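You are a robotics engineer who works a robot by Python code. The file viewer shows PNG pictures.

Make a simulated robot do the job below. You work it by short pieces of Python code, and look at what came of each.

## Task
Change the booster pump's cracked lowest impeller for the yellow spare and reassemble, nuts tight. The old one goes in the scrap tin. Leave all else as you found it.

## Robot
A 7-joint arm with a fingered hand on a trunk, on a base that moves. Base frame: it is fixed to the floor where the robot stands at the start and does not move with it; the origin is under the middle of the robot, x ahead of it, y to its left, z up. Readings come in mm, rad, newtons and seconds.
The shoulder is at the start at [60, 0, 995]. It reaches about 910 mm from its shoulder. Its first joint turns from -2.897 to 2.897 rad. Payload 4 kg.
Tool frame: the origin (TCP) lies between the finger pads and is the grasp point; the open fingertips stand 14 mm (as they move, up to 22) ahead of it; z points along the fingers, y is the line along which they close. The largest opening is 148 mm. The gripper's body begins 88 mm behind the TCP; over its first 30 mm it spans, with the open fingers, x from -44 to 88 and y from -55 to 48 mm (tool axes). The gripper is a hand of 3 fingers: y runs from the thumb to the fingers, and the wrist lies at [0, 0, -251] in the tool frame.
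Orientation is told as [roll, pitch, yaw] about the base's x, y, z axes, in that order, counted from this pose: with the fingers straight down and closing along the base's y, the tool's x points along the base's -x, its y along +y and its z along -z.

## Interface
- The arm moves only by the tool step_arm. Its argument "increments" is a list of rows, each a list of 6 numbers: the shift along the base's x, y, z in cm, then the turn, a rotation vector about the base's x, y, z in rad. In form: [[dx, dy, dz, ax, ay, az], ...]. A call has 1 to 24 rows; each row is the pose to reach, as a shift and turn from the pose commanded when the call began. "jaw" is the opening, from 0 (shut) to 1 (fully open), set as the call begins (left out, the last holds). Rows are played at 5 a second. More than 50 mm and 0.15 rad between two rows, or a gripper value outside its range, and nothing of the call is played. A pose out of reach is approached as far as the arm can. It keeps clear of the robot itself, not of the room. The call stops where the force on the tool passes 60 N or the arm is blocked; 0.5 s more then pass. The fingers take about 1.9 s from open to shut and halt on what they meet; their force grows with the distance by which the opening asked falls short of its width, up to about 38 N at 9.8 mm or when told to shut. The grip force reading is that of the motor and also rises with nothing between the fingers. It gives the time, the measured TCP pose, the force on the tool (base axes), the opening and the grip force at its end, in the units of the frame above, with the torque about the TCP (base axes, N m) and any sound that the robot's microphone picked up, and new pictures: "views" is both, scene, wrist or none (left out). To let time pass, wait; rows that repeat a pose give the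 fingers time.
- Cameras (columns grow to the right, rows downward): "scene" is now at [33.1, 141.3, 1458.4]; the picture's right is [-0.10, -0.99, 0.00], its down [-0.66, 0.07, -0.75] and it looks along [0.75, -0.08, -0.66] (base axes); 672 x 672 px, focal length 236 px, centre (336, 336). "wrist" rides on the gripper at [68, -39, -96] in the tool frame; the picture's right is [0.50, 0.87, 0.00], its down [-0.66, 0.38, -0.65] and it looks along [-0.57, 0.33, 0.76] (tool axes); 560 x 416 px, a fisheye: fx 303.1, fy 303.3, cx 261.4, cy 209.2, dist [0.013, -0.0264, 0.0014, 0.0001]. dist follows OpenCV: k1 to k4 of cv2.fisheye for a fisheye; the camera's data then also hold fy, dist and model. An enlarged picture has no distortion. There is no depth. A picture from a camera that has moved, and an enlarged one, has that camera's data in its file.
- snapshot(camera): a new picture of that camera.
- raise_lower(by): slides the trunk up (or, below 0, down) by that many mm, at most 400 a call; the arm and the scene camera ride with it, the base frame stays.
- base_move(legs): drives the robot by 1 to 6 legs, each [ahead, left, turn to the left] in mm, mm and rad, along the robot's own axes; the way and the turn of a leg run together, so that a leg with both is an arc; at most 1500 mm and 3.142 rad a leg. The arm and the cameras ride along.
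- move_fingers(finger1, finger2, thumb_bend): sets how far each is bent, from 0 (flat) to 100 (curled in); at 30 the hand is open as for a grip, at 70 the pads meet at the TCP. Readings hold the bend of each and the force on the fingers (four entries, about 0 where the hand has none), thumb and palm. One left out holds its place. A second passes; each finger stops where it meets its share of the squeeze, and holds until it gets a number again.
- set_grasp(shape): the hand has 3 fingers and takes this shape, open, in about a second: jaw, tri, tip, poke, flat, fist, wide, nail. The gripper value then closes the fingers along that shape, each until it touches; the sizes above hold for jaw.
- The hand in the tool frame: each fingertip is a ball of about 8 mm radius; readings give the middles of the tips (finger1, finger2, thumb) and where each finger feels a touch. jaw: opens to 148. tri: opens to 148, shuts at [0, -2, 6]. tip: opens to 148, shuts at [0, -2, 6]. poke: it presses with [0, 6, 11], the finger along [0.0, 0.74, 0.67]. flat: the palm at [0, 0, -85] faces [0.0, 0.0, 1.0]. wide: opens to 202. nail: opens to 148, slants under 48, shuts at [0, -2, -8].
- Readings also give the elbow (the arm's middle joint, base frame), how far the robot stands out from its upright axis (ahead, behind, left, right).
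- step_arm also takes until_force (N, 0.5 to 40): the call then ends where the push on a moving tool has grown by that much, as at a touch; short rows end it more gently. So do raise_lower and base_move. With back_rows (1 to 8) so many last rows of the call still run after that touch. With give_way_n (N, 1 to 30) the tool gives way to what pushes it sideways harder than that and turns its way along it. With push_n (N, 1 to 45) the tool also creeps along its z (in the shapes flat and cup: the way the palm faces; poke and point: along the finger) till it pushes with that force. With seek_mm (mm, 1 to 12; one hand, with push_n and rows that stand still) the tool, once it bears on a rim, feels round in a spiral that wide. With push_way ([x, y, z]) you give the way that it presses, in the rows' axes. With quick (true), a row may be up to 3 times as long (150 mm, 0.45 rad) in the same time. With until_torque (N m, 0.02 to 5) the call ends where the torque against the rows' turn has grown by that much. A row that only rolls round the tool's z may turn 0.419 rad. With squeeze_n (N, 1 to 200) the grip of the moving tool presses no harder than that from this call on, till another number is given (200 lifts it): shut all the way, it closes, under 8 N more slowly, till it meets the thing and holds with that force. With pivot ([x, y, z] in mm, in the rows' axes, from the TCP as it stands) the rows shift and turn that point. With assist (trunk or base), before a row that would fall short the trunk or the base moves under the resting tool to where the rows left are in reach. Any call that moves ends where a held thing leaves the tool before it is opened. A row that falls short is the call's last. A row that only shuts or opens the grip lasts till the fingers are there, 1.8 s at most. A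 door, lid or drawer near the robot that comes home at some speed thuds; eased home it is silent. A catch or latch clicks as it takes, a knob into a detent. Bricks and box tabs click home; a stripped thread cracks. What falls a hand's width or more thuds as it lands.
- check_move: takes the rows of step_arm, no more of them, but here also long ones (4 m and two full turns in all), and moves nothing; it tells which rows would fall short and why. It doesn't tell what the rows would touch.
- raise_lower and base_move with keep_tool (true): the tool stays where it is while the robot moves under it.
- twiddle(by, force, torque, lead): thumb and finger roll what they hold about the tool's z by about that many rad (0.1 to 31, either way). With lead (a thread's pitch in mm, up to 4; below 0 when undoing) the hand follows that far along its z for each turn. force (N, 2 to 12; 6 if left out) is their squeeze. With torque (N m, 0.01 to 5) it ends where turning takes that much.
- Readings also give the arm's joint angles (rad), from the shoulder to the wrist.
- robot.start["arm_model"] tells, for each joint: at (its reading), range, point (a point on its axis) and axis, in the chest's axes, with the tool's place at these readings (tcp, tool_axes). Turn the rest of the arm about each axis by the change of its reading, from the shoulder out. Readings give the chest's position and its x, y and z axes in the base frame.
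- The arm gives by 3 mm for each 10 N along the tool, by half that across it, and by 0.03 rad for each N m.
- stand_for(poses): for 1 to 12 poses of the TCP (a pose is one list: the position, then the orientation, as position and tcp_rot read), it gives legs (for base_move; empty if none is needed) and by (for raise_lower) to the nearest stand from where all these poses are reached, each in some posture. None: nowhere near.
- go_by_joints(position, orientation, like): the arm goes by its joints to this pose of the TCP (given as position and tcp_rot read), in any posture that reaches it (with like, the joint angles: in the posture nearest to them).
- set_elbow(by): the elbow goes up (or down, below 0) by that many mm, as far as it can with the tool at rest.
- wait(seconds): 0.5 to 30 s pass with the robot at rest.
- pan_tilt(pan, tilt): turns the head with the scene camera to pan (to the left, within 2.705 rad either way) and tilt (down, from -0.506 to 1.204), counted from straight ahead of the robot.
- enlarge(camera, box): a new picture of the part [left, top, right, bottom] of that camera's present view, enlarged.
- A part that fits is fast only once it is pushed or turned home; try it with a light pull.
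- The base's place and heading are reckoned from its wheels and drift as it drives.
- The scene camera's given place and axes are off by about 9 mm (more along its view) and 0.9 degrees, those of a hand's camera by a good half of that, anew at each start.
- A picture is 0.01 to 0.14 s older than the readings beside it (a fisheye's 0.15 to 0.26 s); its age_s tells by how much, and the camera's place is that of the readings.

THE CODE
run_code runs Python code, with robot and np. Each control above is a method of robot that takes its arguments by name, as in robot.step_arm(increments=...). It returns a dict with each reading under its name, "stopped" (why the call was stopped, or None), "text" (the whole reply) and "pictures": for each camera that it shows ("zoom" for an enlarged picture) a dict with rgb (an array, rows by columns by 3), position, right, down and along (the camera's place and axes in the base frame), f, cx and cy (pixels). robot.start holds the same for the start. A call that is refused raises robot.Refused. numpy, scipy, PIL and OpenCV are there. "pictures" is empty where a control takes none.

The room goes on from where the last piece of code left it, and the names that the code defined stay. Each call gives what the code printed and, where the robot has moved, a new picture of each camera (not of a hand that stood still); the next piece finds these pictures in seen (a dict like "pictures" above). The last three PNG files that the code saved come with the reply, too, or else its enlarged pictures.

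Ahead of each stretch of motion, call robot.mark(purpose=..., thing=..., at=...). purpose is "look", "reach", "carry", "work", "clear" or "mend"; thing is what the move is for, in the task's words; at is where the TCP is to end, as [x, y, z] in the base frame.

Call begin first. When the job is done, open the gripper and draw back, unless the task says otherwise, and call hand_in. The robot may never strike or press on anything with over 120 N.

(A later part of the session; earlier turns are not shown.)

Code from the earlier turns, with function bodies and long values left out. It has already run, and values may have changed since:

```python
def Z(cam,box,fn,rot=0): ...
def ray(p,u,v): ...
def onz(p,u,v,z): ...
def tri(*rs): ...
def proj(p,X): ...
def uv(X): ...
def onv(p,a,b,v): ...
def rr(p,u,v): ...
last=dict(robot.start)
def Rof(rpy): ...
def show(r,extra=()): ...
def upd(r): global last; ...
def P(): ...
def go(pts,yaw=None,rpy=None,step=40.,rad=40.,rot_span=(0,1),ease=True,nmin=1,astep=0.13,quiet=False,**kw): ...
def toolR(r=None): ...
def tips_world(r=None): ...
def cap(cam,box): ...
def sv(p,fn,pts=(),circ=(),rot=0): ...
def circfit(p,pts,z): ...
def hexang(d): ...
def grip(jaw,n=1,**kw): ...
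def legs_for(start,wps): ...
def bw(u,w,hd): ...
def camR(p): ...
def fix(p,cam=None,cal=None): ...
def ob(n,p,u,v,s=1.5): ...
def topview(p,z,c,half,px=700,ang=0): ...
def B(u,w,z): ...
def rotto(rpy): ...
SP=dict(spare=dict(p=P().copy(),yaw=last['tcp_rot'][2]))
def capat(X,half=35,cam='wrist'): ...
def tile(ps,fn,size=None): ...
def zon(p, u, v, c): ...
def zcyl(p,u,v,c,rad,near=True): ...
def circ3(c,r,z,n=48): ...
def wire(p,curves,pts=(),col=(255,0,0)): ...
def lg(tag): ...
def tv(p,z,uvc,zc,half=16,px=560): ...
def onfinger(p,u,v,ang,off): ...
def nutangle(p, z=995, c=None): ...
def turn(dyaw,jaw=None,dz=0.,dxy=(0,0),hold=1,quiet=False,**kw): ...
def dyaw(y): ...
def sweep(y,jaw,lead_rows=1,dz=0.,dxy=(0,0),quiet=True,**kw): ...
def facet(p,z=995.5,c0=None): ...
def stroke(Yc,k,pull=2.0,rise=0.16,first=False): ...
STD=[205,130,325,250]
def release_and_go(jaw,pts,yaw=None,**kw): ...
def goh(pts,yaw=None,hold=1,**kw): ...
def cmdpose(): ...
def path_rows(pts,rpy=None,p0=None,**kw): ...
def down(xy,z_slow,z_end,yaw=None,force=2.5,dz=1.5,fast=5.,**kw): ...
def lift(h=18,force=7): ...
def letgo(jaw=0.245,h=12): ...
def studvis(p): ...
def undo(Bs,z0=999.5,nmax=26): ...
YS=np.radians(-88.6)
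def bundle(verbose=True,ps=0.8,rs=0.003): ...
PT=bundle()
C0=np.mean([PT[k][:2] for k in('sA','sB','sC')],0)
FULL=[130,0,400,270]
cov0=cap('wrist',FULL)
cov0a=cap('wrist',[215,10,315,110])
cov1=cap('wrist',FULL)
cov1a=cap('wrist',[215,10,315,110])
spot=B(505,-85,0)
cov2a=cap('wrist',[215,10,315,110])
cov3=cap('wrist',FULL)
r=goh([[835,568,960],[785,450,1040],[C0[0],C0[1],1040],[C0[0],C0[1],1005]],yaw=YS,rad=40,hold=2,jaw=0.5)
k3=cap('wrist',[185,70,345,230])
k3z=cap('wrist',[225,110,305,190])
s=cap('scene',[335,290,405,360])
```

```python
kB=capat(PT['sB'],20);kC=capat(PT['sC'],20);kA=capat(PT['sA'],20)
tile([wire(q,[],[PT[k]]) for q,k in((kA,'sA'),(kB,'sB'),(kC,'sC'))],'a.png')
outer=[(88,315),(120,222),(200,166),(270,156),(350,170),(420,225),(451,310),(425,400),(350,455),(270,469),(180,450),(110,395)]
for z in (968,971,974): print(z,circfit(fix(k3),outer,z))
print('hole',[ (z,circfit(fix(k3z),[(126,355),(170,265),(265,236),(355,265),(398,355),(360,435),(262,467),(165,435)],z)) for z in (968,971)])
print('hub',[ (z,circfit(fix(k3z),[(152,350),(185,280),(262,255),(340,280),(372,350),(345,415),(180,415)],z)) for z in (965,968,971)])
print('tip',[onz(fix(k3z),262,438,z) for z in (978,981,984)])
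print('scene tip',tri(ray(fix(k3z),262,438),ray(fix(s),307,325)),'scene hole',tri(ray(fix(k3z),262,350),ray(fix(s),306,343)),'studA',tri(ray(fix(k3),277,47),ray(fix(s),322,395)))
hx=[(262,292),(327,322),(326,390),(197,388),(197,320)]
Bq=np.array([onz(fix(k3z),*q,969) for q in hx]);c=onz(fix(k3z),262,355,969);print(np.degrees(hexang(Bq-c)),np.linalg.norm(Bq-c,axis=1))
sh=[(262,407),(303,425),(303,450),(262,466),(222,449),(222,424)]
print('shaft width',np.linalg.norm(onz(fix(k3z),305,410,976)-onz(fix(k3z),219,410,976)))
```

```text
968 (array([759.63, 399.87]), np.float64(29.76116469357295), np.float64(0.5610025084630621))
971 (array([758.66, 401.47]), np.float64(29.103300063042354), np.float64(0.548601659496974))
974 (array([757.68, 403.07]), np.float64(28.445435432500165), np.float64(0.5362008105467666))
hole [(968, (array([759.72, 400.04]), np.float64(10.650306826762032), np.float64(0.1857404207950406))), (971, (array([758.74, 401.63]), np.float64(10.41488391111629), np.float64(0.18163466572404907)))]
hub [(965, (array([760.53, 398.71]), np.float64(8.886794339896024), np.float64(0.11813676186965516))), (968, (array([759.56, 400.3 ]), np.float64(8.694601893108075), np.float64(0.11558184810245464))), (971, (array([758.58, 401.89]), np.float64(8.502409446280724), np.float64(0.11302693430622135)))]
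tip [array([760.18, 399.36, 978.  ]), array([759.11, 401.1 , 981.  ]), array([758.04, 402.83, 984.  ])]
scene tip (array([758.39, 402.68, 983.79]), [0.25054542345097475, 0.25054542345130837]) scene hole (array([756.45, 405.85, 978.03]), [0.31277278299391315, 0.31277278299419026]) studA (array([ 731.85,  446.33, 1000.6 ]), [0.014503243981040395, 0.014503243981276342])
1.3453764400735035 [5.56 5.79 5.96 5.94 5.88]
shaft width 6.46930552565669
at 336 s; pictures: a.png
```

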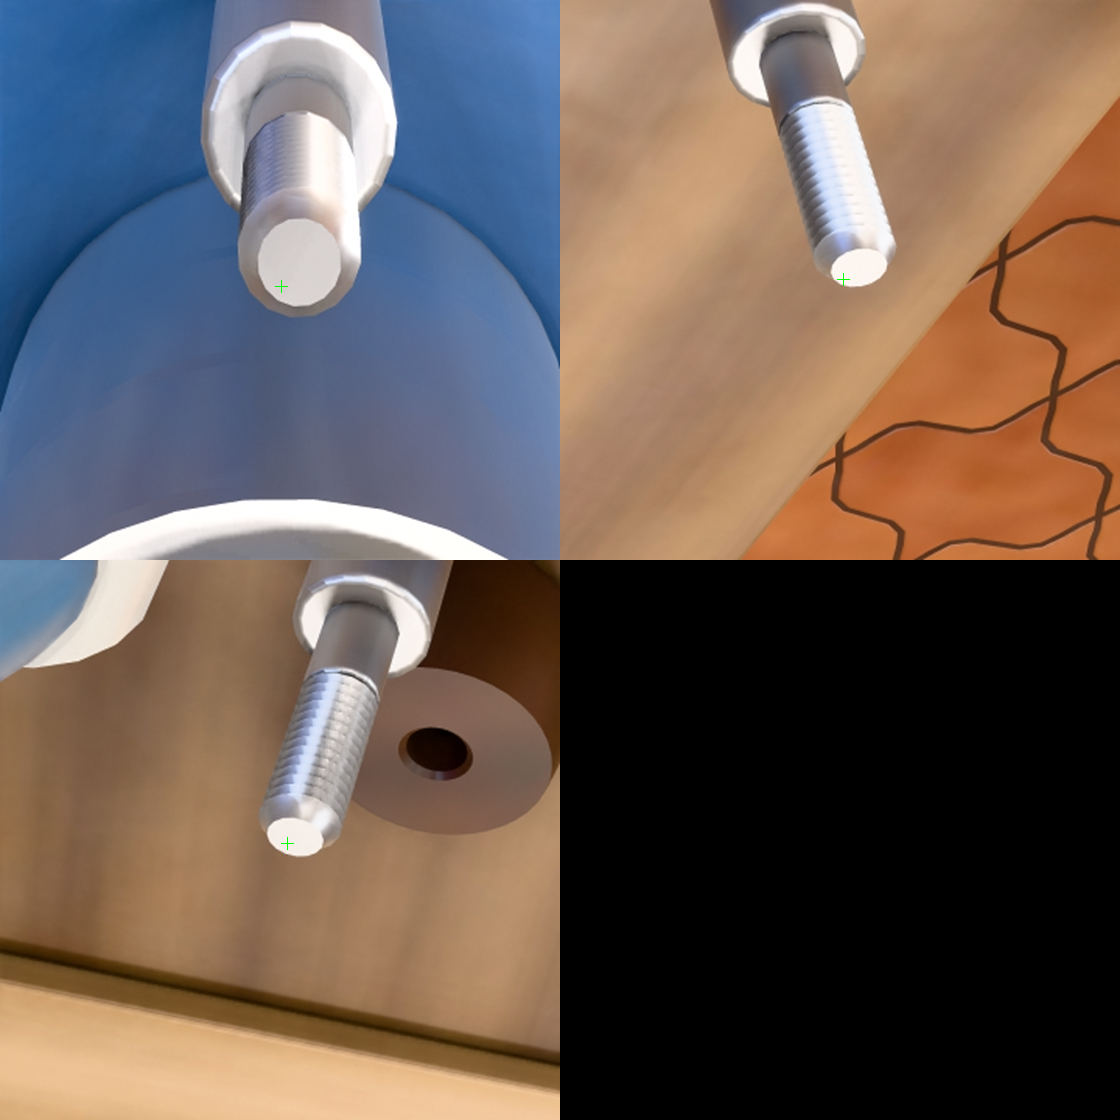

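```python
CX=np.array([758.9,400.6])
r=goh([[CX[0],CX[1],964.5]],step=14,hold=0)
r=grip(0,squeeze_n=12)
CBOX=[175,105,355,285]
g3a=cap('wrist',CBOX);H={'cas3':dict(p=P().copy(),cmd=cmdpose())}
robot.mark(purpose='carry',thing='top stage casing',at=list(B(420,-45,862)))
r=upd(robot.step_arm(increments=[[0,0,z/10,0,0,0] for z in (2,4,8,13,18,23,28,33,38,43,48,48)],until_force=12));show(r,['finger forces','fingertips'])
g3b=cap('wrist',CBOX);s=cap('scene',[335,290,405,360])
tile([g3a,g3b],'a.png');sv(s,'b.png')
```

```text
{'t': 337.0, 'stopped': None, 'position': [758.9, 401.5, 963.3], 'tcp_rot': [0.001, -0.002, -1.543], 'force': [-0.1, -0.6, 0.5], 'moment': [-0.01, 0.04, 0.0], 'grip_width': 73.1, 'grasp_force': 0.1}
{'t': 338.3, 'stopped': None, 'position': [758.7, 401.3, 962.8], 'tcp_rot': [0.001, -0.002, -1.543], 'force': [-0.6, 0.7, -0.1], 'moment': [-0.01, 0.06, -0.02], 'grip_width': 53.0, 'grasp_force': 12.1, 'fingertips': [[29.0, 16.9, 6.5], [-30.1, 17.6, 6.5], [0.5, -34.7, 6.6]], 'finger forces': [7.8, 8.7, 0.0, 0.1, 9.2, 0.1]}
{'t': 341.0, 'stopped': None, 'position': [757.9, 400.6, 1013.2], 'tcp_rot': [0.001, -0.002, -1.543], 'force': [0.2, 1.0, -2.8], 'moment': [-0.01, -0.01, 0.0], 'grip_width': 53.0, 'grasp_force': 11.7, 'finger forces': [9.2, 11.5, 0.1, 0.0, 11.7, 0.1], 'fingertips': [[30.1, 17.8, 4.8], [-30.2, 17.8, 5.8], [0.5, -34.7, 6.6]]}
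at 341 s; pictures: scene, wrist, a.png, b.png
```

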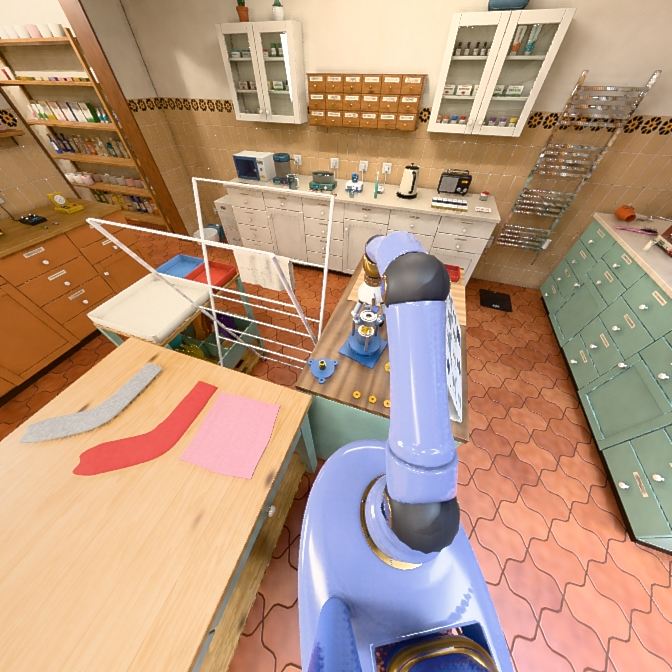

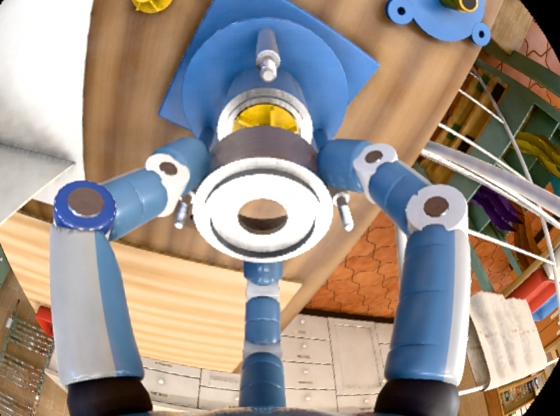

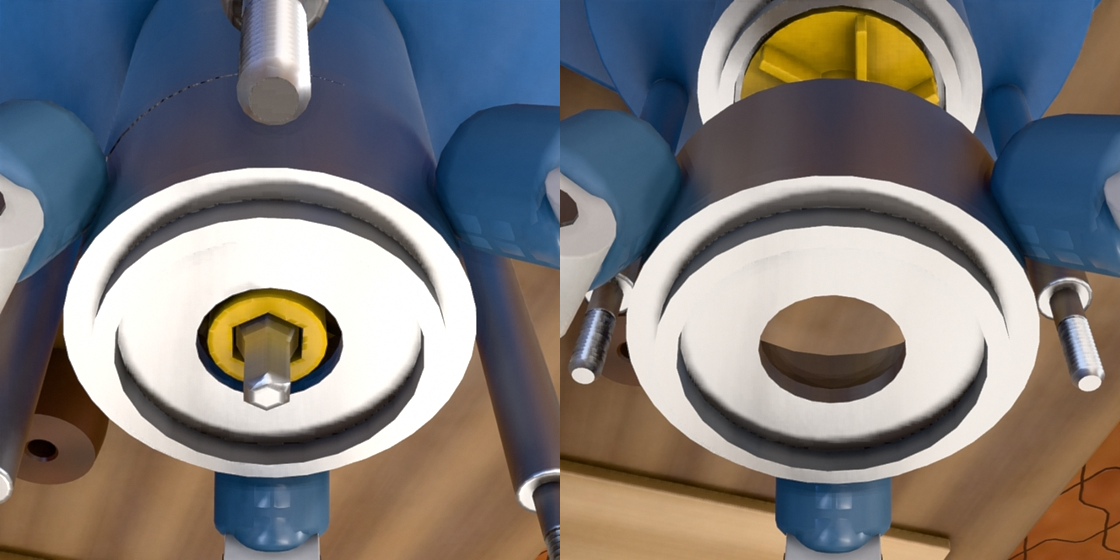

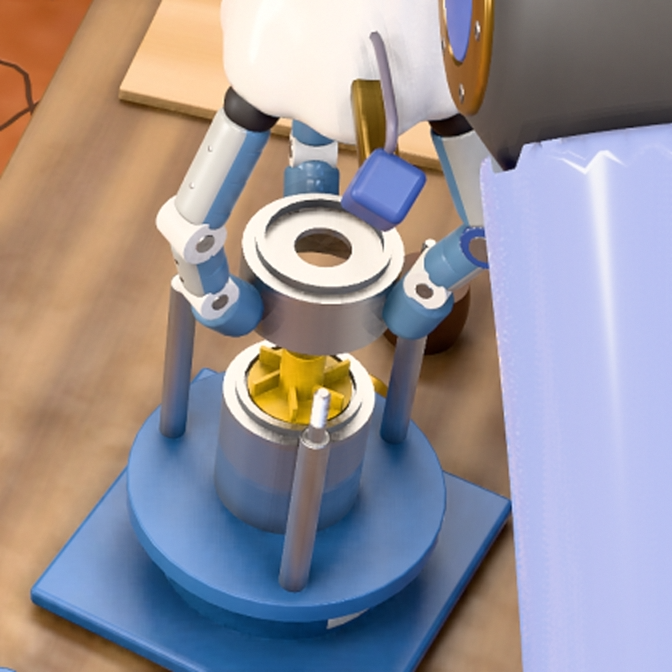

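```python
def place(name,spot,zexp,via,force=3.,dz=1.3,pre=6,yaw=None):
    r=go(via+[[spot[0],spot[1],zexp+70],[spot[0],spot[1],zexp+pre]],rad=35,step=38,yaw=yaw)
    r=down(spot,zexp+pre,zexp-8,dz=dz,force=force)
    SP[name]=dict(p=P().copy(),yaw=last['tcp_rot'][2],cmd=cmdpose());return r
r=place('cas3',B(420,-45,0),860.5,[[CX[0],CX[1],1050],[748,540,1030]])
g3c=cap('wrist',CBOX);sv(g3c,'a.png')
```

```text
{'t': 343.7, 'stopped': None, 'position': [744.2, 593.0, 865.0], 'tcp_rot': [0.001, -0.002, -1.543], 'force': [0.0, -0.1, -3.1], 'moment': [-0.01, 0.02, -0.02], 'grip_width': 52.2, 'grasp_force': 11.6}
{'t': 345.6, 'stopped': "stopped in row 7: the force on the tool changed by as much as was asked; the commanded pose now lies on the row's line, as far along as the tool got", 'position': [743.9, 592.5, 860.0], 'tcp_rot': [0.001, -0.002, -1.543], 'force': [-0.3, 0.0, -1.3], 'moment': [-0.02, 0.04, 0.01], 'grip_width': 52.8, 'grasp_force': 11.7}
at 346 s; pictures: scene, wrist, a.png
```

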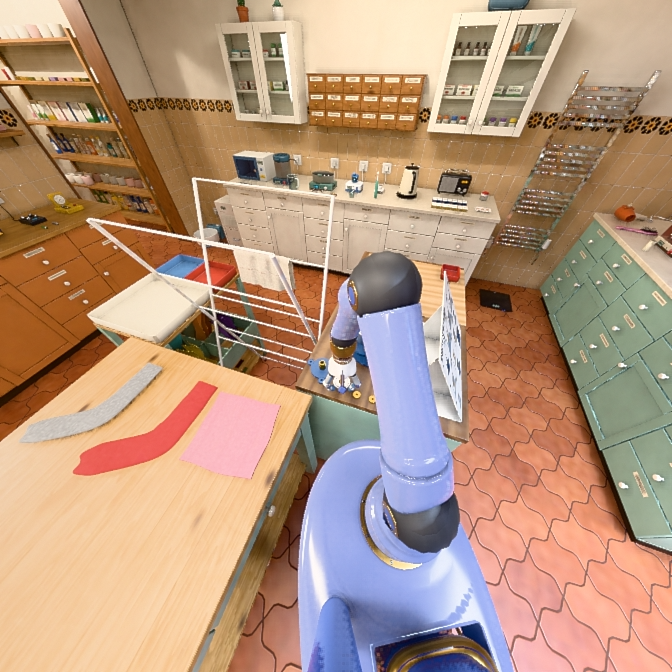

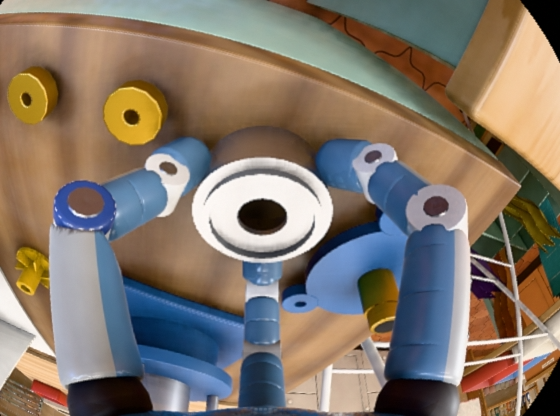

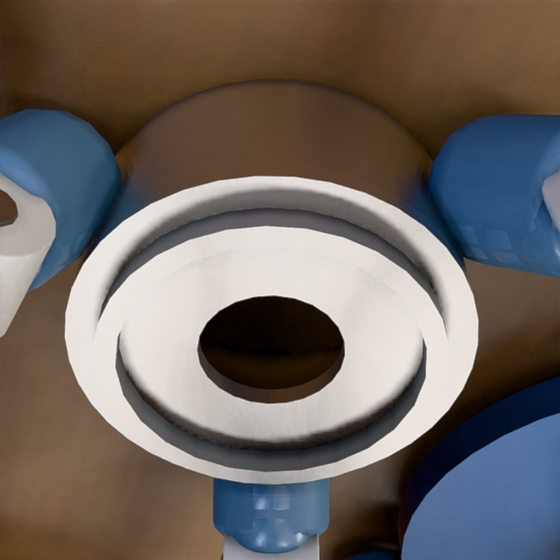

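```python
def letgo(jaw,h=12,n=3):
    return upd(robot.step_arm(increments=[[0,0,0.015*(i+1),0,0,0] for i in range(n)]+[[0,0,h/20,0,0,0],[0,0,h/10,0,0,0]],jaw=jaw))
robot.mark(purpose='clear',thing='top stage casing',at=[744,592,900])
letgo(0.435,30);g3d=cap('wrist',[150,50,380,280])
robot.mark(purpose='reach',thing='top impeller',at=[CX[0],CX[1],971])
r=goh([[745,585,970],[755,470,1040],[CX[0],CX[1],1038],[CX[0],CX[1],995]],yaw=YS,rad=35,hold=2,jaw=0.24)
i3=cap('wrist',[205,90,325,210]);kA=capat(PT['sA'],20)
tile([wire(i3,[circ3(CX,8.6,969.6)],[np.r_[CX,981]]),wire(kA,[],[PT['sA']]),g3d],'a.png')
```

```text
{'t': 350.4, 'stopped': None, 'position': [758.1, 400.2, 994.0], 'tcp_rot': [-0.001, 0.003, -1.552], 'force': [-0.1, 0.1, 0.4], 'moment': [-0.02, -0.03, -0.03], 'grip_width': 35.2, 'grasp_force': 0.0}
at 350 s; pictures: scene, wrist, a.png
```

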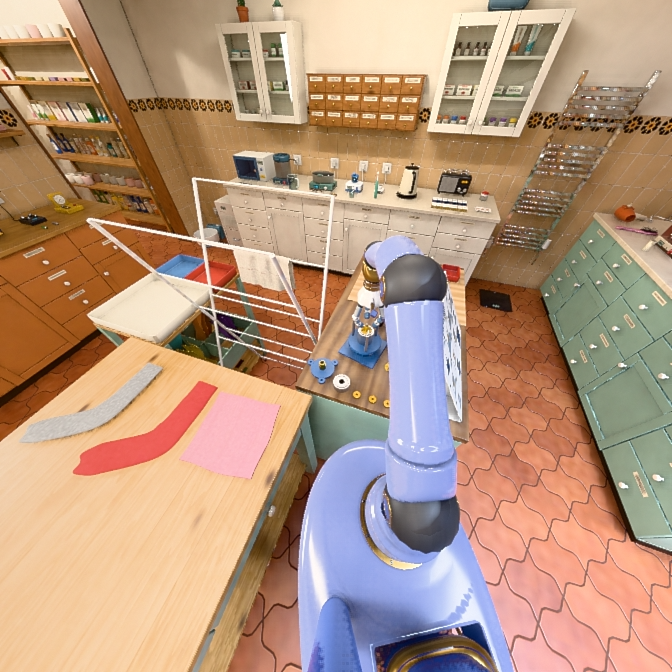

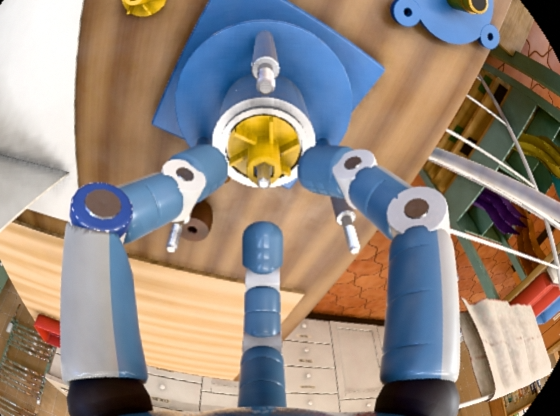

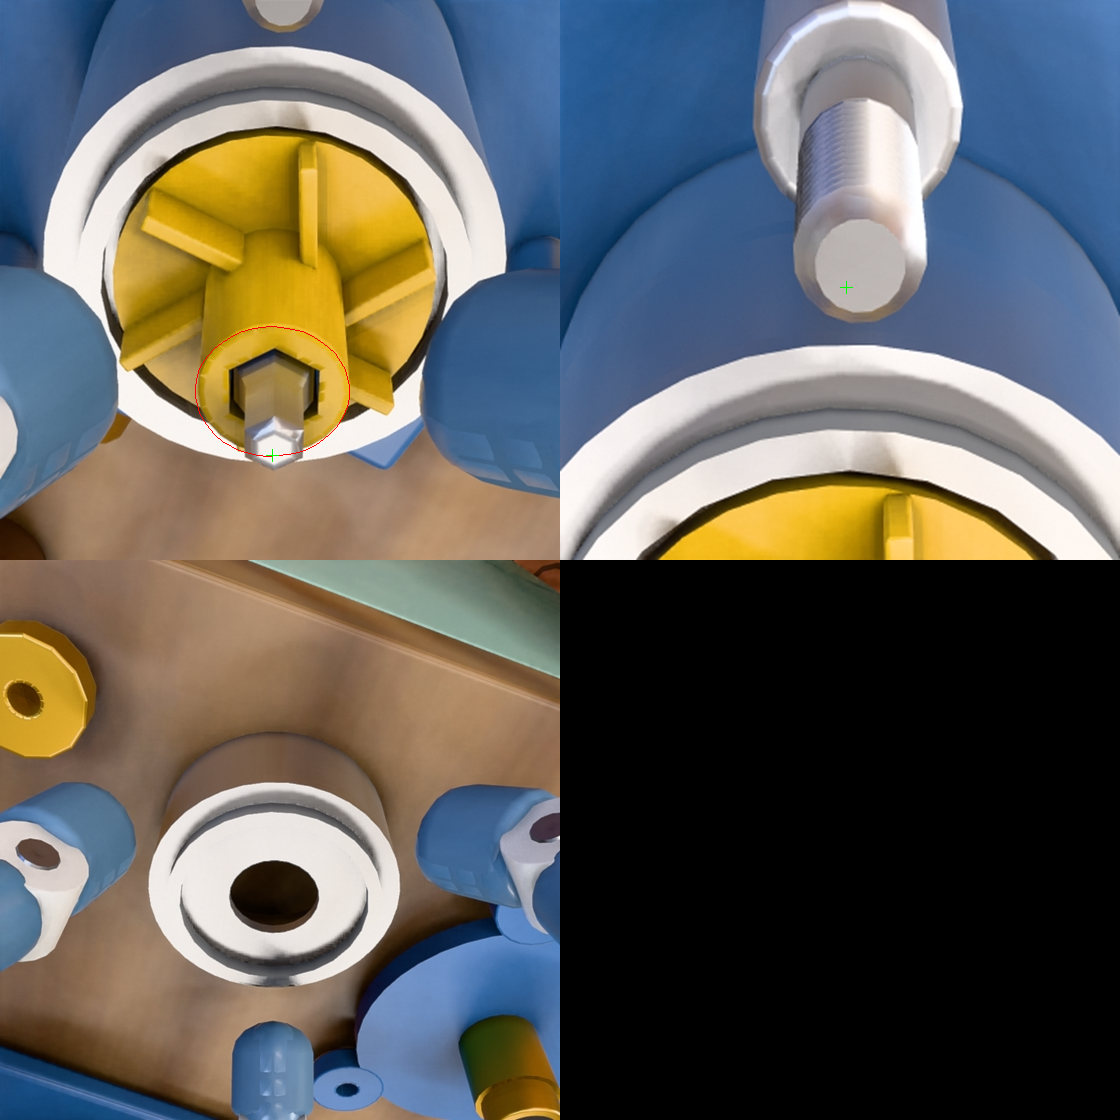

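```python
print('vane top',[round(zcyl(i3,*q,CX,20.3,near=n),1) for q,n in [((309,168),True),((144,222),True),((428,272),True)]])
print('disc',[(z,circfit(fix(i3),[(113,280),(150,185),(270,133),(385,178),(434,275),(410,365),(150,380)],z)) for z in (944,947)])
r=goh([[CX[0],CX[1]+0.2,972.3]],step=8,hold=0)
IB=[200,110,330,240]
r=grip(0,squeeze_n=9)
j3a=cap('wrist',IB);H['imp3']=dict(p=P().copy(),cmd=cmdpose(),yaw=last['tcp_rot'][2])
robot.mark(purpose='carry',thing='top impeller',at=list(B(425,-128,870)))
r=upd(robot.step_arm(increments=[[0,0,z/10,0,0,0] for z in (2,4,8,13,18,23,28,33,38,43,48,48)],until_force=8));show(r,['finger forces','fingertips'])
j3b=cap('wrist',IB);s=cap('scene',[335,290,405,360])
tile([j3a,j3b],'a.png');sv(s,'b.png')
```

```text
vane top [np.float64(955.1), np.float64(956.8), np.float64(961.8)]
disc [(944, (array([760.01, 398.91]), np.float64(20.731511923129407), np.float64(0.4628545900697354))), (947, (array([759.12, 400.37]), np.float64(20.31367067987692), np.float64(0.45352580894328653)))]
{'t': 351.8, 'stopped': None, 'position': [758.3, 401.2, 972.6], 'tcp_rot': [0.001, 0.001, -1.552], 'force': [0.2, -0.2, 0.2], 'moment': [0.01, -0.01, -0.02], 'grip_width': 35.2, 'grasp_force': 0.0}
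{'t': 353.2, 'stopped': None, 'position': [758.5, 401.6, 972.6], 'tcp_rot': [0.001, 0.003, -1.552], 'force': [-0.3, 1.0, -0.5], 'moment': [0.0, 0.0, 0.02], 'grip_width': 14.2, 'grasp_force': 6.4, 'fingertips': [[11.0, 6.4, 6.5], [-13.7, 7.8, 7.0], [-0.4, -13.2, 4.9]], 'finger forces': [6.3, 6.5, 0.0, 0.0, 5.4, 0.0]}
{'t': 355.9, 'stopped': None, 'position': [759.5, 401.9, 1021.3], 'tcp_rot': [0.001, 0.001, -1.552], 'force': [1.2, -0.2, -0.5], 'moment': [-0.01, 0.0, -0.01], 'grip_width': 14.7, 'grasp_force': 9.3, 'finger forces': [7.3, 8.7, 0.0, 0.0, 6.5, 0.0], 'fingertips': [[11.0, 6.4, 6.5], [-13.9, 7.7, 4.8], [-0.4, -13.2, 4.9]]}
at 356 s; pictures: scene, wrist, a.png, b.png
```

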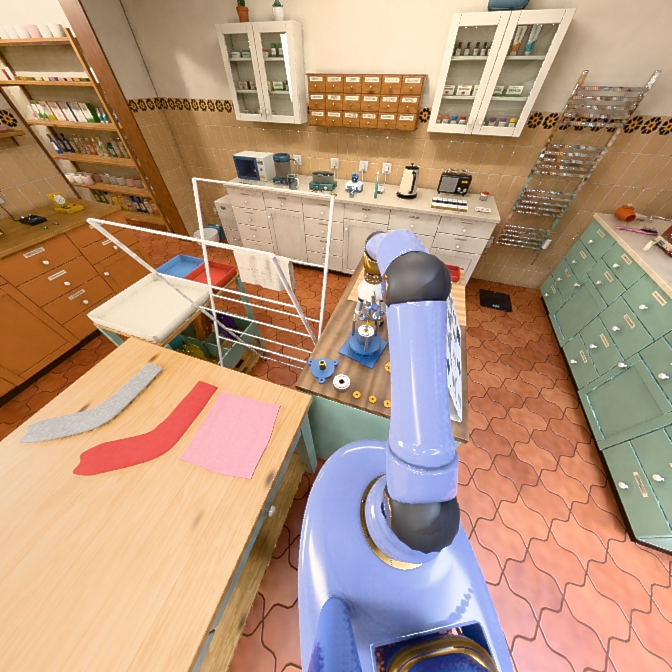

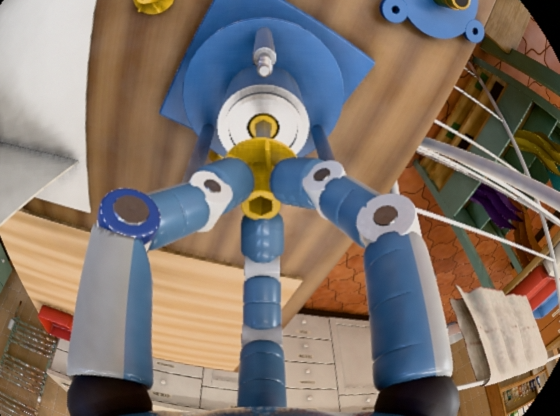

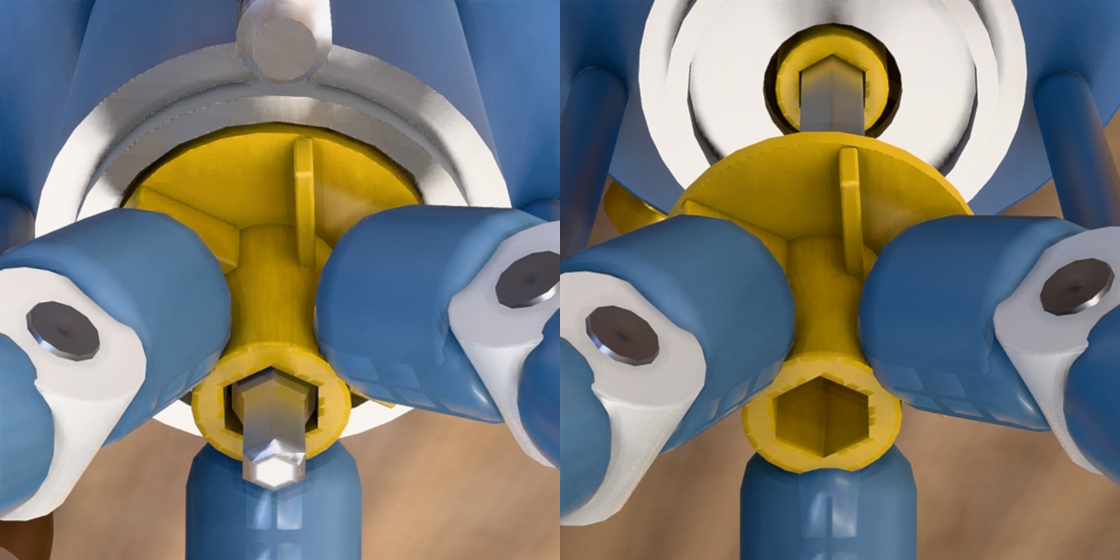

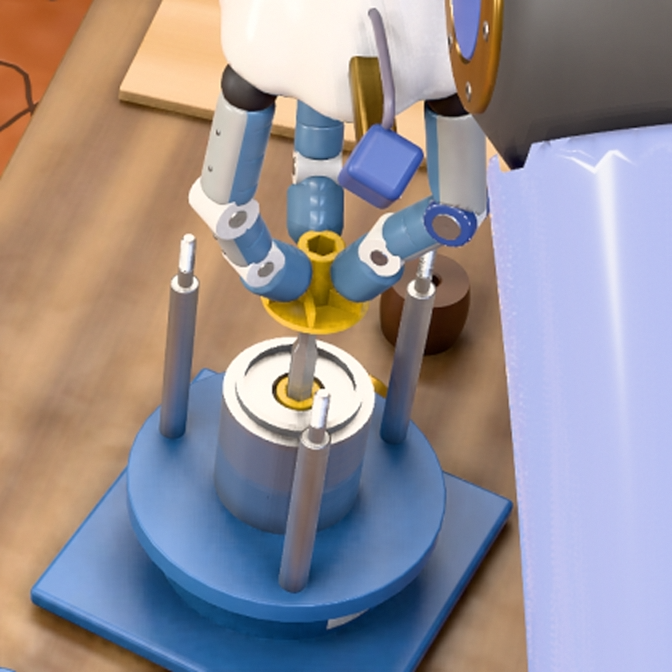

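```python
sp3=B(425,-128,0)
r=place('imp3',sp3,870.5,[[CX[0],CX[1],1052],[sp3[0],sp3[1],1040]])
j3c=cap('wrist',IB)
assert r['stopped']
robot.mark(purpose='clear',thing='top impeller',at=[sp3[0],sp3[1],900])
letgo(0.24,20,n=2);j3d=cap('wrist',[200,90,330,220])
robot.mark(purpose='reach',thing='middle stage casing',at=[CX[0],CX[1],937])
r=goh([[sp3[0],sp3[1],1035],[CX[0],CX[1],1040],[CX[0],CX[1],975]],yaw=YS,rad=30,hold=1,jaw=0.5)
k2=cap('wrist',[185,70,345,230])
tile([j3c,j3d,wire(k2,[circ3(CX,29.3,943.5)],[np.r_[CX,981]])],'a.png')
```

```text
{'t': 358.3, 'stopped': None, 'position': [768.6, 511.3, 876.4], 'tcp_rot': [-0.001, 0.003, -1.552], 'force': [0.6, -0.7, -0.2], 'moment': [-0.03, 0.03, 0.0], 'grip_width': 14.7, 'grasp_force': 8.8}
{'t': 360.8, 'stopped': "stopped in row 10: the force on the tool changed by as much as was asked; the commanded pose now lies on the row's line, as far along as the tool got", 'position': [769.2, 512.1, 866.7], 'tcp_rot': [0.001, 0.001, -1.552], 'force': [-0.2, 1.0, 1.4], 'moment': [0.0, 0.05, -0.04], 'grip_width': 13.5, 'grasp_force': 9.6}
{'t': 365.4, 'stopped': None, 'position': [759.7, 401.7, 973.8], 'tcp_rot': [-0.001, 0.005, -1.549], 'force': [-0.1, -0.6, 0.4], 'moment': [0.0, -0.01, -0.01], 'grip_width': 73.3, 'grasp_force': 0.1}
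at 365 s; pictures: scene, wrist, a.png
```

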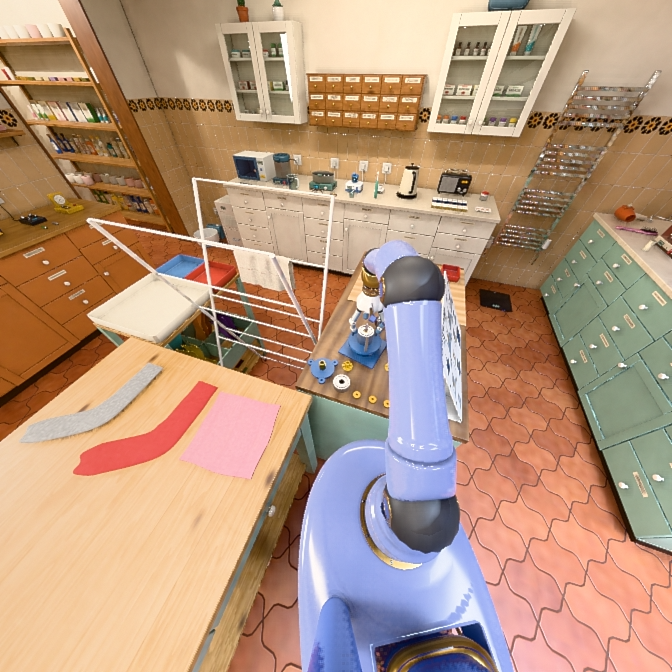

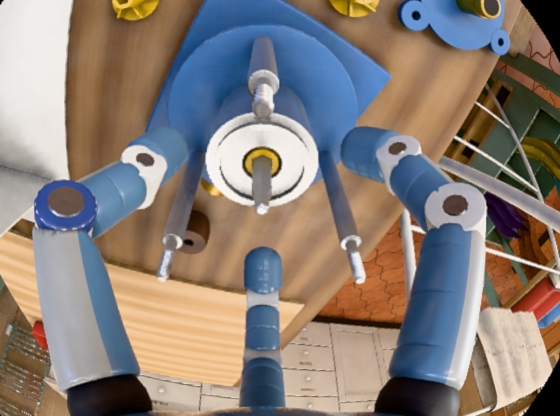

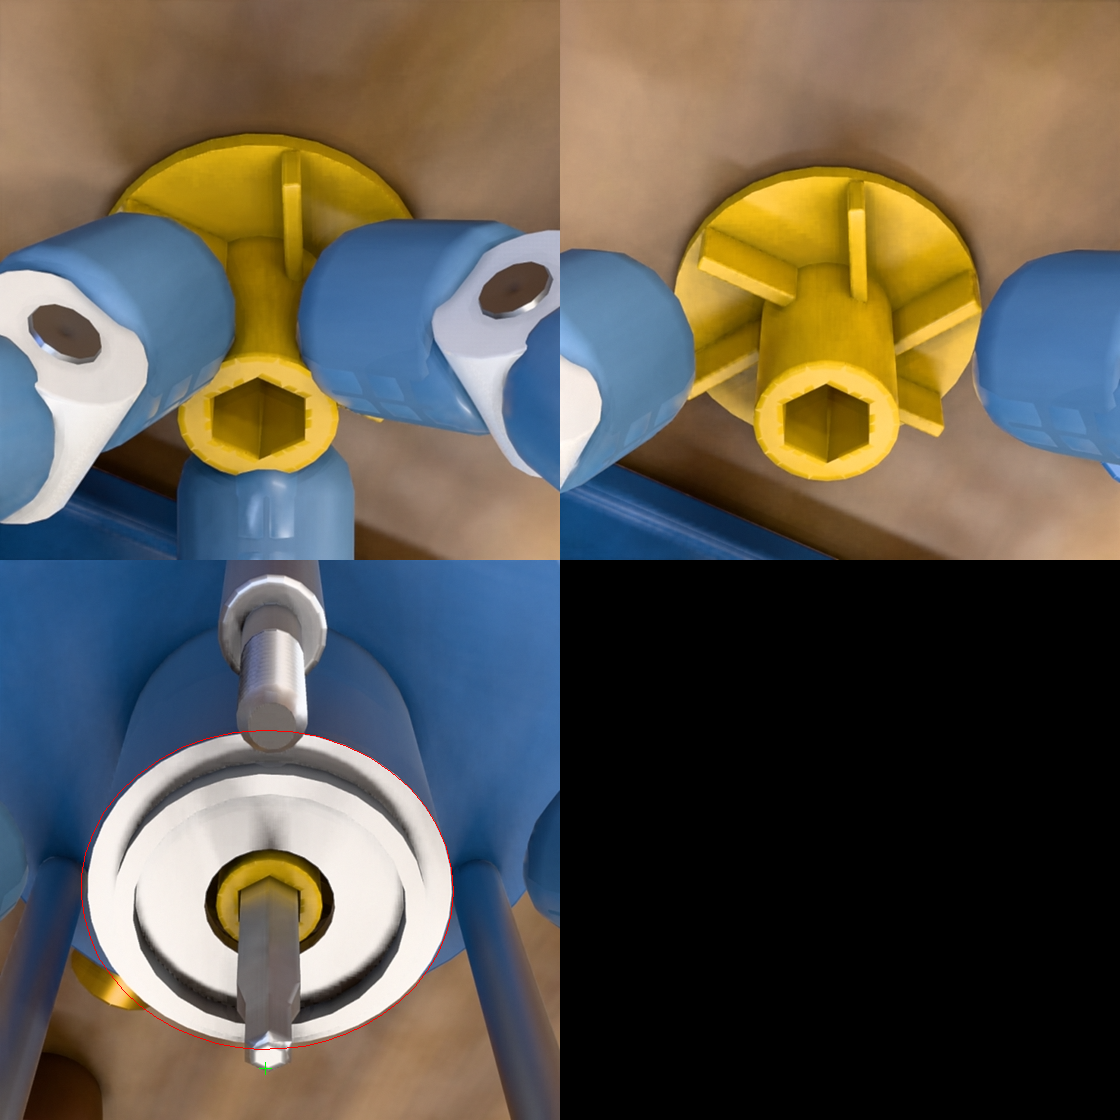

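```python
def rise(h,force=10):
    zs=[2,4,8]+list(np.arange(13,h,5))+[h]
    if len(zs)>24: zs=[2,4,8]+list(np.linspace(13,h,21))
    r=upd(robot.step_arm(increments=[[0,0,float(z)/10,0,0,0] for z in zs],until_force=force));show(r,['finger forces']);return r
r=goh([[CX[0],CX[1],938]],step=14,hold=0)
r=grip(0,squeeze_n=12)
g2a=cap('wrist',CBOX);H['cas2']=dict(p=P().copy(),cmd=cmdpose())
spc2=B(352,-102,0)
robot.mark(purpose='carry',thing='middle stage casing',at=[spc2[0],spc2[1],861])
r=rise(33,12);assert not r['stopped']
r=place('cas2',spc2,860+P()[2]*0+(H['cas2']['p'][2]-936.3),[[CX[0],CX[1],1055],[spc2[0],spc2[1],1040]])
g2c=cap('wrist',CBOX);tile([g2a,g2c],'a.png')
```

```text
{'t': 366.9, 'stopped': None, 'position': [758.9, 401.5, 938.3], 'tcp_rot': [0.002, 0.003, -1.55], 'force': [-0.6, 0.6, 0.6], 'moment': [-0.01, -0.01, 0.0], 'grip_width': 73.3, 'grasp_force': 0.2}
{'t': 368.2, 'stopped': None, 'position': [758.6, 401.1, 938.0], 'tcp_rot': [0.002, 0.005, -1.55], 'force': [-0.2, 0.9, -0.5], 'moment': [-0.01, 0.05, -0.01], 'grip_width': 52.9, 'grasp_force': 12.4, 'fingertips': [[28.3, 16.0, 6.6], [-30.5, 17.6, 5.3], [0.3, -34.4, 5.5]], 'finger forces': [6.9, 8.1, 0.0, 0.0, 7.2, 0.0]}
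{'t': 370.2, 'stopped': None, 'position': [758.9, 399.9, 971.4], 'tcp_rot': [0.002, 0.003, -1.55], 'force': [0.2, 0.4, -2.9], 'moment': [-0.05, -0.01, 0.02], 'grip_width': 52.0, 'grasp_force': 11.6, 'finger forces': [9.7, 11.6, 0.0, 0.0, 10.3, 0.0]}
{'t': 373.0, 'stopped': None, 'position': [692.5, 520.7, 866.6], 'tcp_rot': [0.0, 0.002, -1.543], 'force': [-0.5, 0.9, -2.4], 'moment': [0.02, 0.01, 0.04], 'grip_width': 52.1, 'grasp_force': 11.8}
{'t': 375.2, 'stopped': "stopped in row 8: the force on the tool changed by as much as was asked; the commanded pose now lies on the row's line, as far along as the tool got", 'position': [692.0, 519.9, 859.7], 'tcp_rot': [0.0, 0.0, -1.543], 'force': [1.4, 0.1, -1.9], 'moment': [-0.02, -0.01, -0.05], 'grip_width': 51.8, 'grasp_force': 12.5}
at 375 s; pictures: scene, wrist, a.png
```

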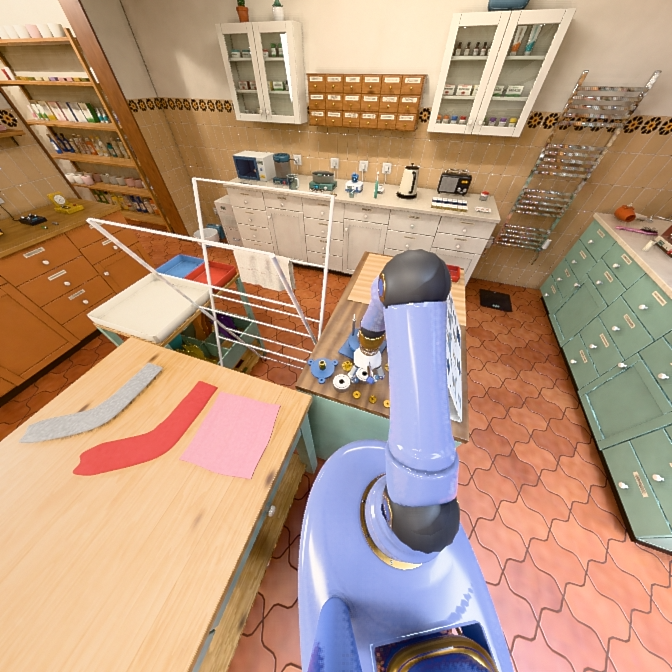

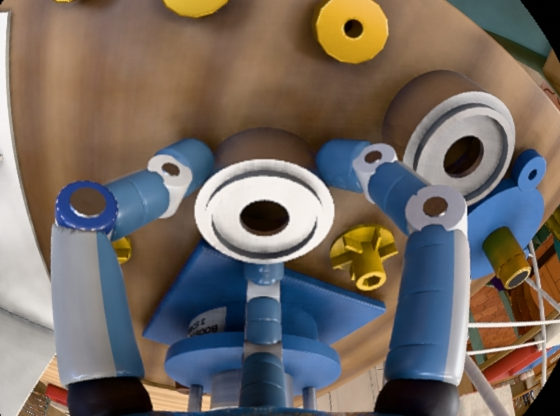

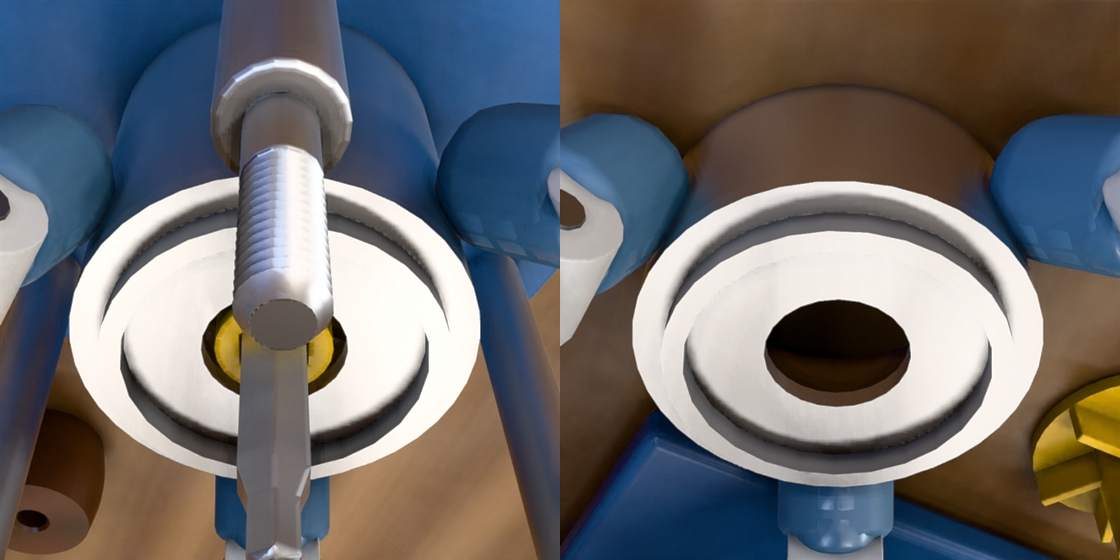

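```python
robot.mark(purpose='clear',thing='middle stage casing',at=[692,520,900])
letgo(0.45,30);g2d=cap('wrist',[150,50,380,280])
robot.mark(purpose='reach',thing='middle impeller',at=[CX[0],CX[1],947])
r=goh([[692,520,1030],[CX[0],CX[1],1042],[CX[0],CX[1]+0.2,985],[CX[0],CX[1]+0.2,965]],yaw=YS,rad=30,hold=1,jaw=0.24)
i2=cap('wrist',[205,90,325,210]);sv(i2,'b.png')
r=goh([[CX[0],CX[1]+0.2,947.5]],step=8,hold=0)
r=grip(0,squeeze_n=9)
j2a=cap('wrist',IB);H['imp2']=dict(p=P().copy(),cmd=cmdpose(),yaw=last['tcp_rot'][2])
sp2=B(266,-238,0)
robot.mark(purpose='carry',thing='middle impeller',at=[sp2[0],sp2[1],867])
r=rise(66,8);j2b=cap('wrist',IB);tile([j2a,j2b],'a.png')
```

```text
{'t': 379.9, 'stopped': None, 'position': [758.7, 400.5, 964.7], 'tcp_rot': [-0.001, 0.002, -1.552], 'force': [-0.4, -0.5, 0.4], 'moment': [0.0, 0.01, -0.01], 'grip_width': 35.9, 'grasp_force': 0.0}
{'t': 381.2, 'stopped': None, 'position': [759.2, 400.3, 946.8], 'tcp_rot': [-0.001, 0.002, -1.552], 'force': [-0.7, 0.5, -0.2], 'moment': [-0.04, -0.01, 0.01], 'grip_width': 35.9, 'grasp_force': 0.1}
{'t': 382.7, 'stopped': None, 'position': [758.7, 400.3, 947.0], 'tcp_rot': [-0.001, 0.0, -1.552], 'force': [-1.2, 0.0, 0.2], 'moment': [-0.01, 0.01, -0.01], 'grip_width': 12.7, 'grasp_force': 8.2, 'fingertips': [[12.6, 6.5, 5.9], [-13.5, 8.2, 6.4], [0.0, -13.5, 5.4]], 'finger forces': [5.6, 6.5, 0.0, 0.1, 7.7, 0.1]}
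{'t': 386.1, 'stopped': None, 'position': [758.5, 401.9, 1012.6], 'tcp_rot': [-0.001, 0.0, -1.552], 'force': [0.6, 0.2, -0.2], 'moment': [0.03, 0.0, -0.02], 'grip_width': 11.4, 'grasp_force': 9.1, 'finger forces': [7.1, 6.5, 0.0, 0.0, 0.0, 0.1]}
at 386 s; pictures: scene, wrist, b.png, a.png
```

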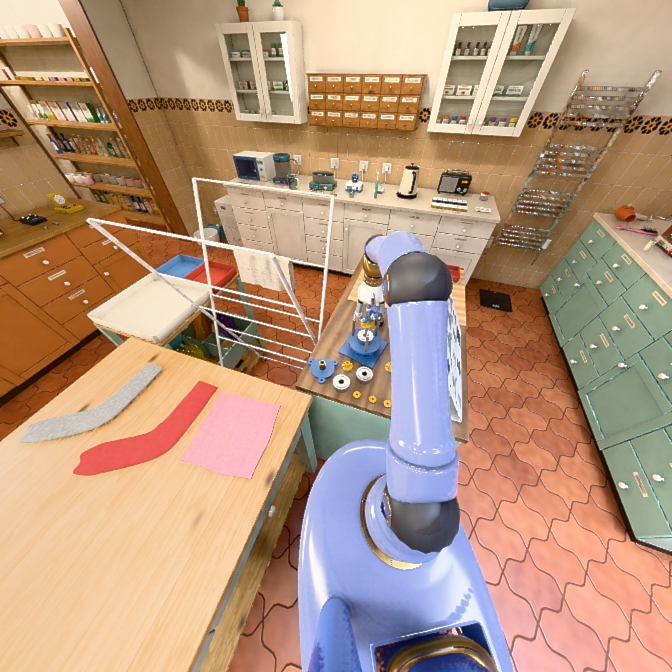

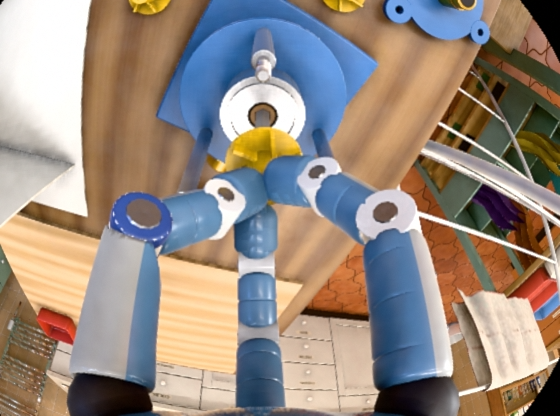

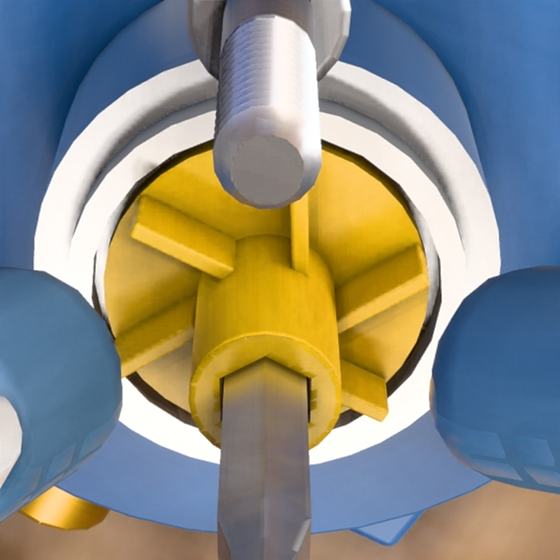

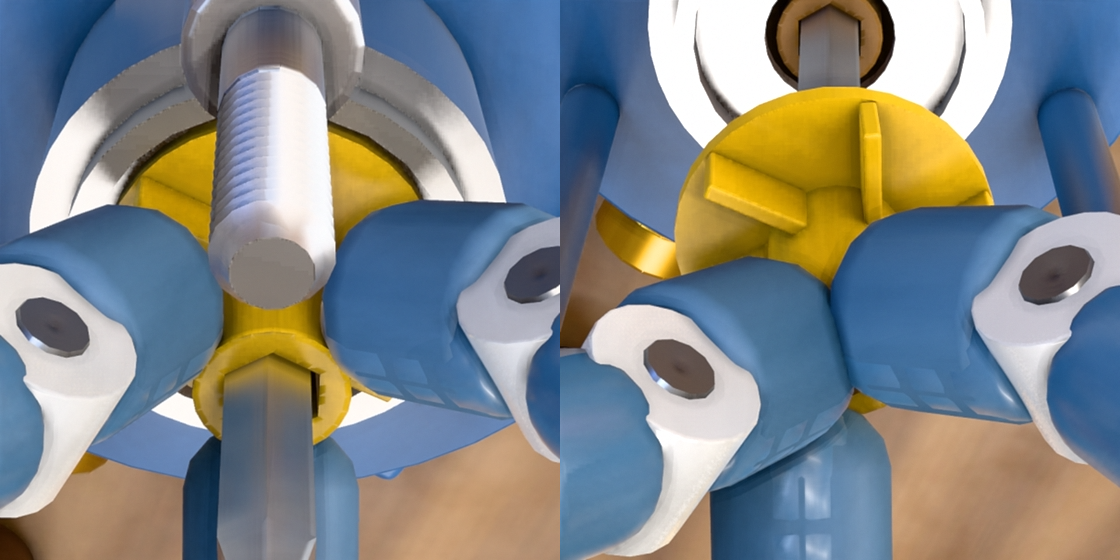

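```python
print(last['text'])
s=cap('scene',[347,300,387,340]);sv(s,'a.png')
q=cap('wrist',[215,110,315,210]);sv(q,'b.png')
```

```text
t: 386.1
position: [758.5, 401.9, 1012.6]
tcp_rot: [-0.001, 0.0, -1.552]
force: [0.6, 0.2, -0.2]
moment: [0.03, 0.0, -0.02]
grip_width: 11.4
grasp_force: 9.1
shape: tip
bend: [70.0, 69.0, 68.0]
finger forces: [7.1, 6.5, 0.0, 0.0, 0.0, 0.1]
fingertips: [[10.5, 2.4, 3.5], [-11.7, 2.8, 4.4], [-0.5, -5.7, 2.6]]
touch: [[7.1, 4.0, 11.5], [-8.5, 5.2, 12.3], -]
joint angles: [0.072, 0.665, -0.058, 1.347, 0.04, 1.131, -1.011]
elbow: [585.8, 658.2, 1371.3]
joints allow a turn about the tool's z of: [4.538, -2.443]
trunk travel left (down, up): [-561.0, 29.0]
robot x, y, heading: [407.2, 894.1, -0.857]
stands out: [659.0, 327.0, 326.0, 288.0]
chest position: [409.2, 893.9, 1126.6]
chest axes: [[0.6552, -0.7554, 0.0], [0.7554, 0.6552, -0.0001], [0.0, 0.0001, 1.0]]
head pan, tilt: [-0.152, 0.852]
at 386 s; pictures: a.png, b.png
```

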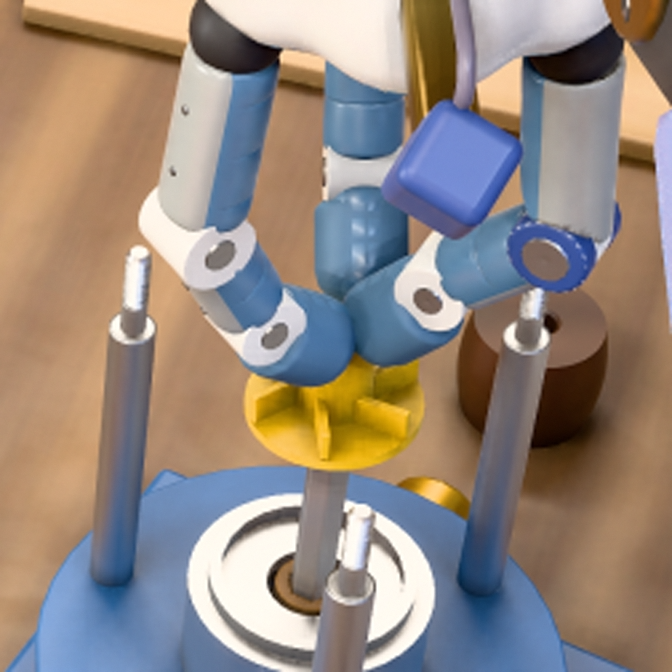

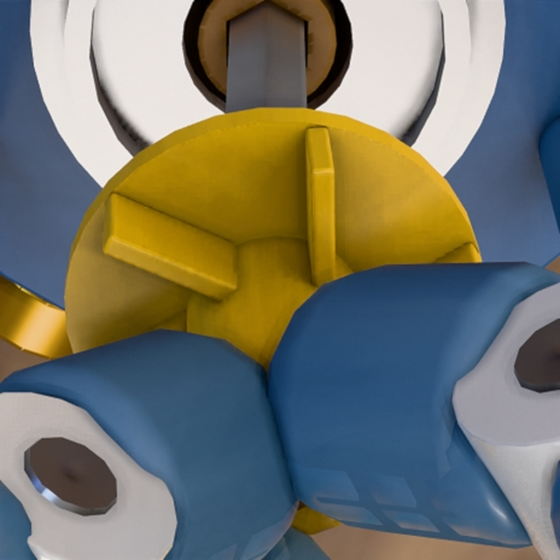

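```python
c=cmdpose();print(c)
robot.mark(purpose='mend',thing='middle impeller',at=[756,400.5,998])
rows=[[-0.1,-0.02,-0.1],[-0.2,-0.04,-0.25],[-0.3,-0.06,-0.45],[-0.3,-0.06,-0.7],[-0.3,-0.06,-0.95],[-0.3,-0.06,-1.2],[-0.3,-0.06,-1.45]]
r=upd(robot.step_arm(increments=[q+[0,0,0] for q in rows],until_force=4));print(r['text'])
s=cap('scene',[347,300,387,340]);sv(s,'a.png')
q=cap('wrist',[215,110,315,210]);sv(q,'b.png')
```

```text
[ 759.09  401.17 1013.43]
t: 388.0
position: [756.4, 402.0, 997.9]
tcp_rot: [-0.001, 0.0, -1.552]
force: [0.7, 0.1, 0.1]
moment: [-0.03, 0.0, -0.01]
grip_width: 11.3
grasp_force: 8.5
shape: tip
bend: [70.0, 69.0, 68.0]
finger forces: [7.3, 6.5, 0.0, 0.1, 0.0, 0.0]
fingertips: [[10.5, 2.4, 3.5], [-11.7, 2.8, 4.4], [0.1, -5.4, 2.3]]
touch: [[5.9, 4.0, 11.1], [-7.9, 5.0, 11.9], -]
joint angles: [0.077, 0.677, -0.056, 1.37, 0.04, 1.094, -1.016]
elbow: [587.4, 654.8, 1367.0]
joints allow a turn about the tool's z of: [4.538, -2.618]
trunk travel left (down, up): [-561.0, 29.0]
robot x, y, heading: [407.2, 894.1, -0.857]
stands out: [658.0, 327.0, 326.0, 288.0]
chest position: [409.3, 893.7, 1126.6]
chest axes: [[0.6552, -0.7555, -0.0001], [0.7555, 0.6552, 0.0], [0.0001, -0.0001, 1.0]]
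head pan, tilt: [-0.152, 0.852]
at 388 s; pictures: scene, wrist, a.png, b.png
```

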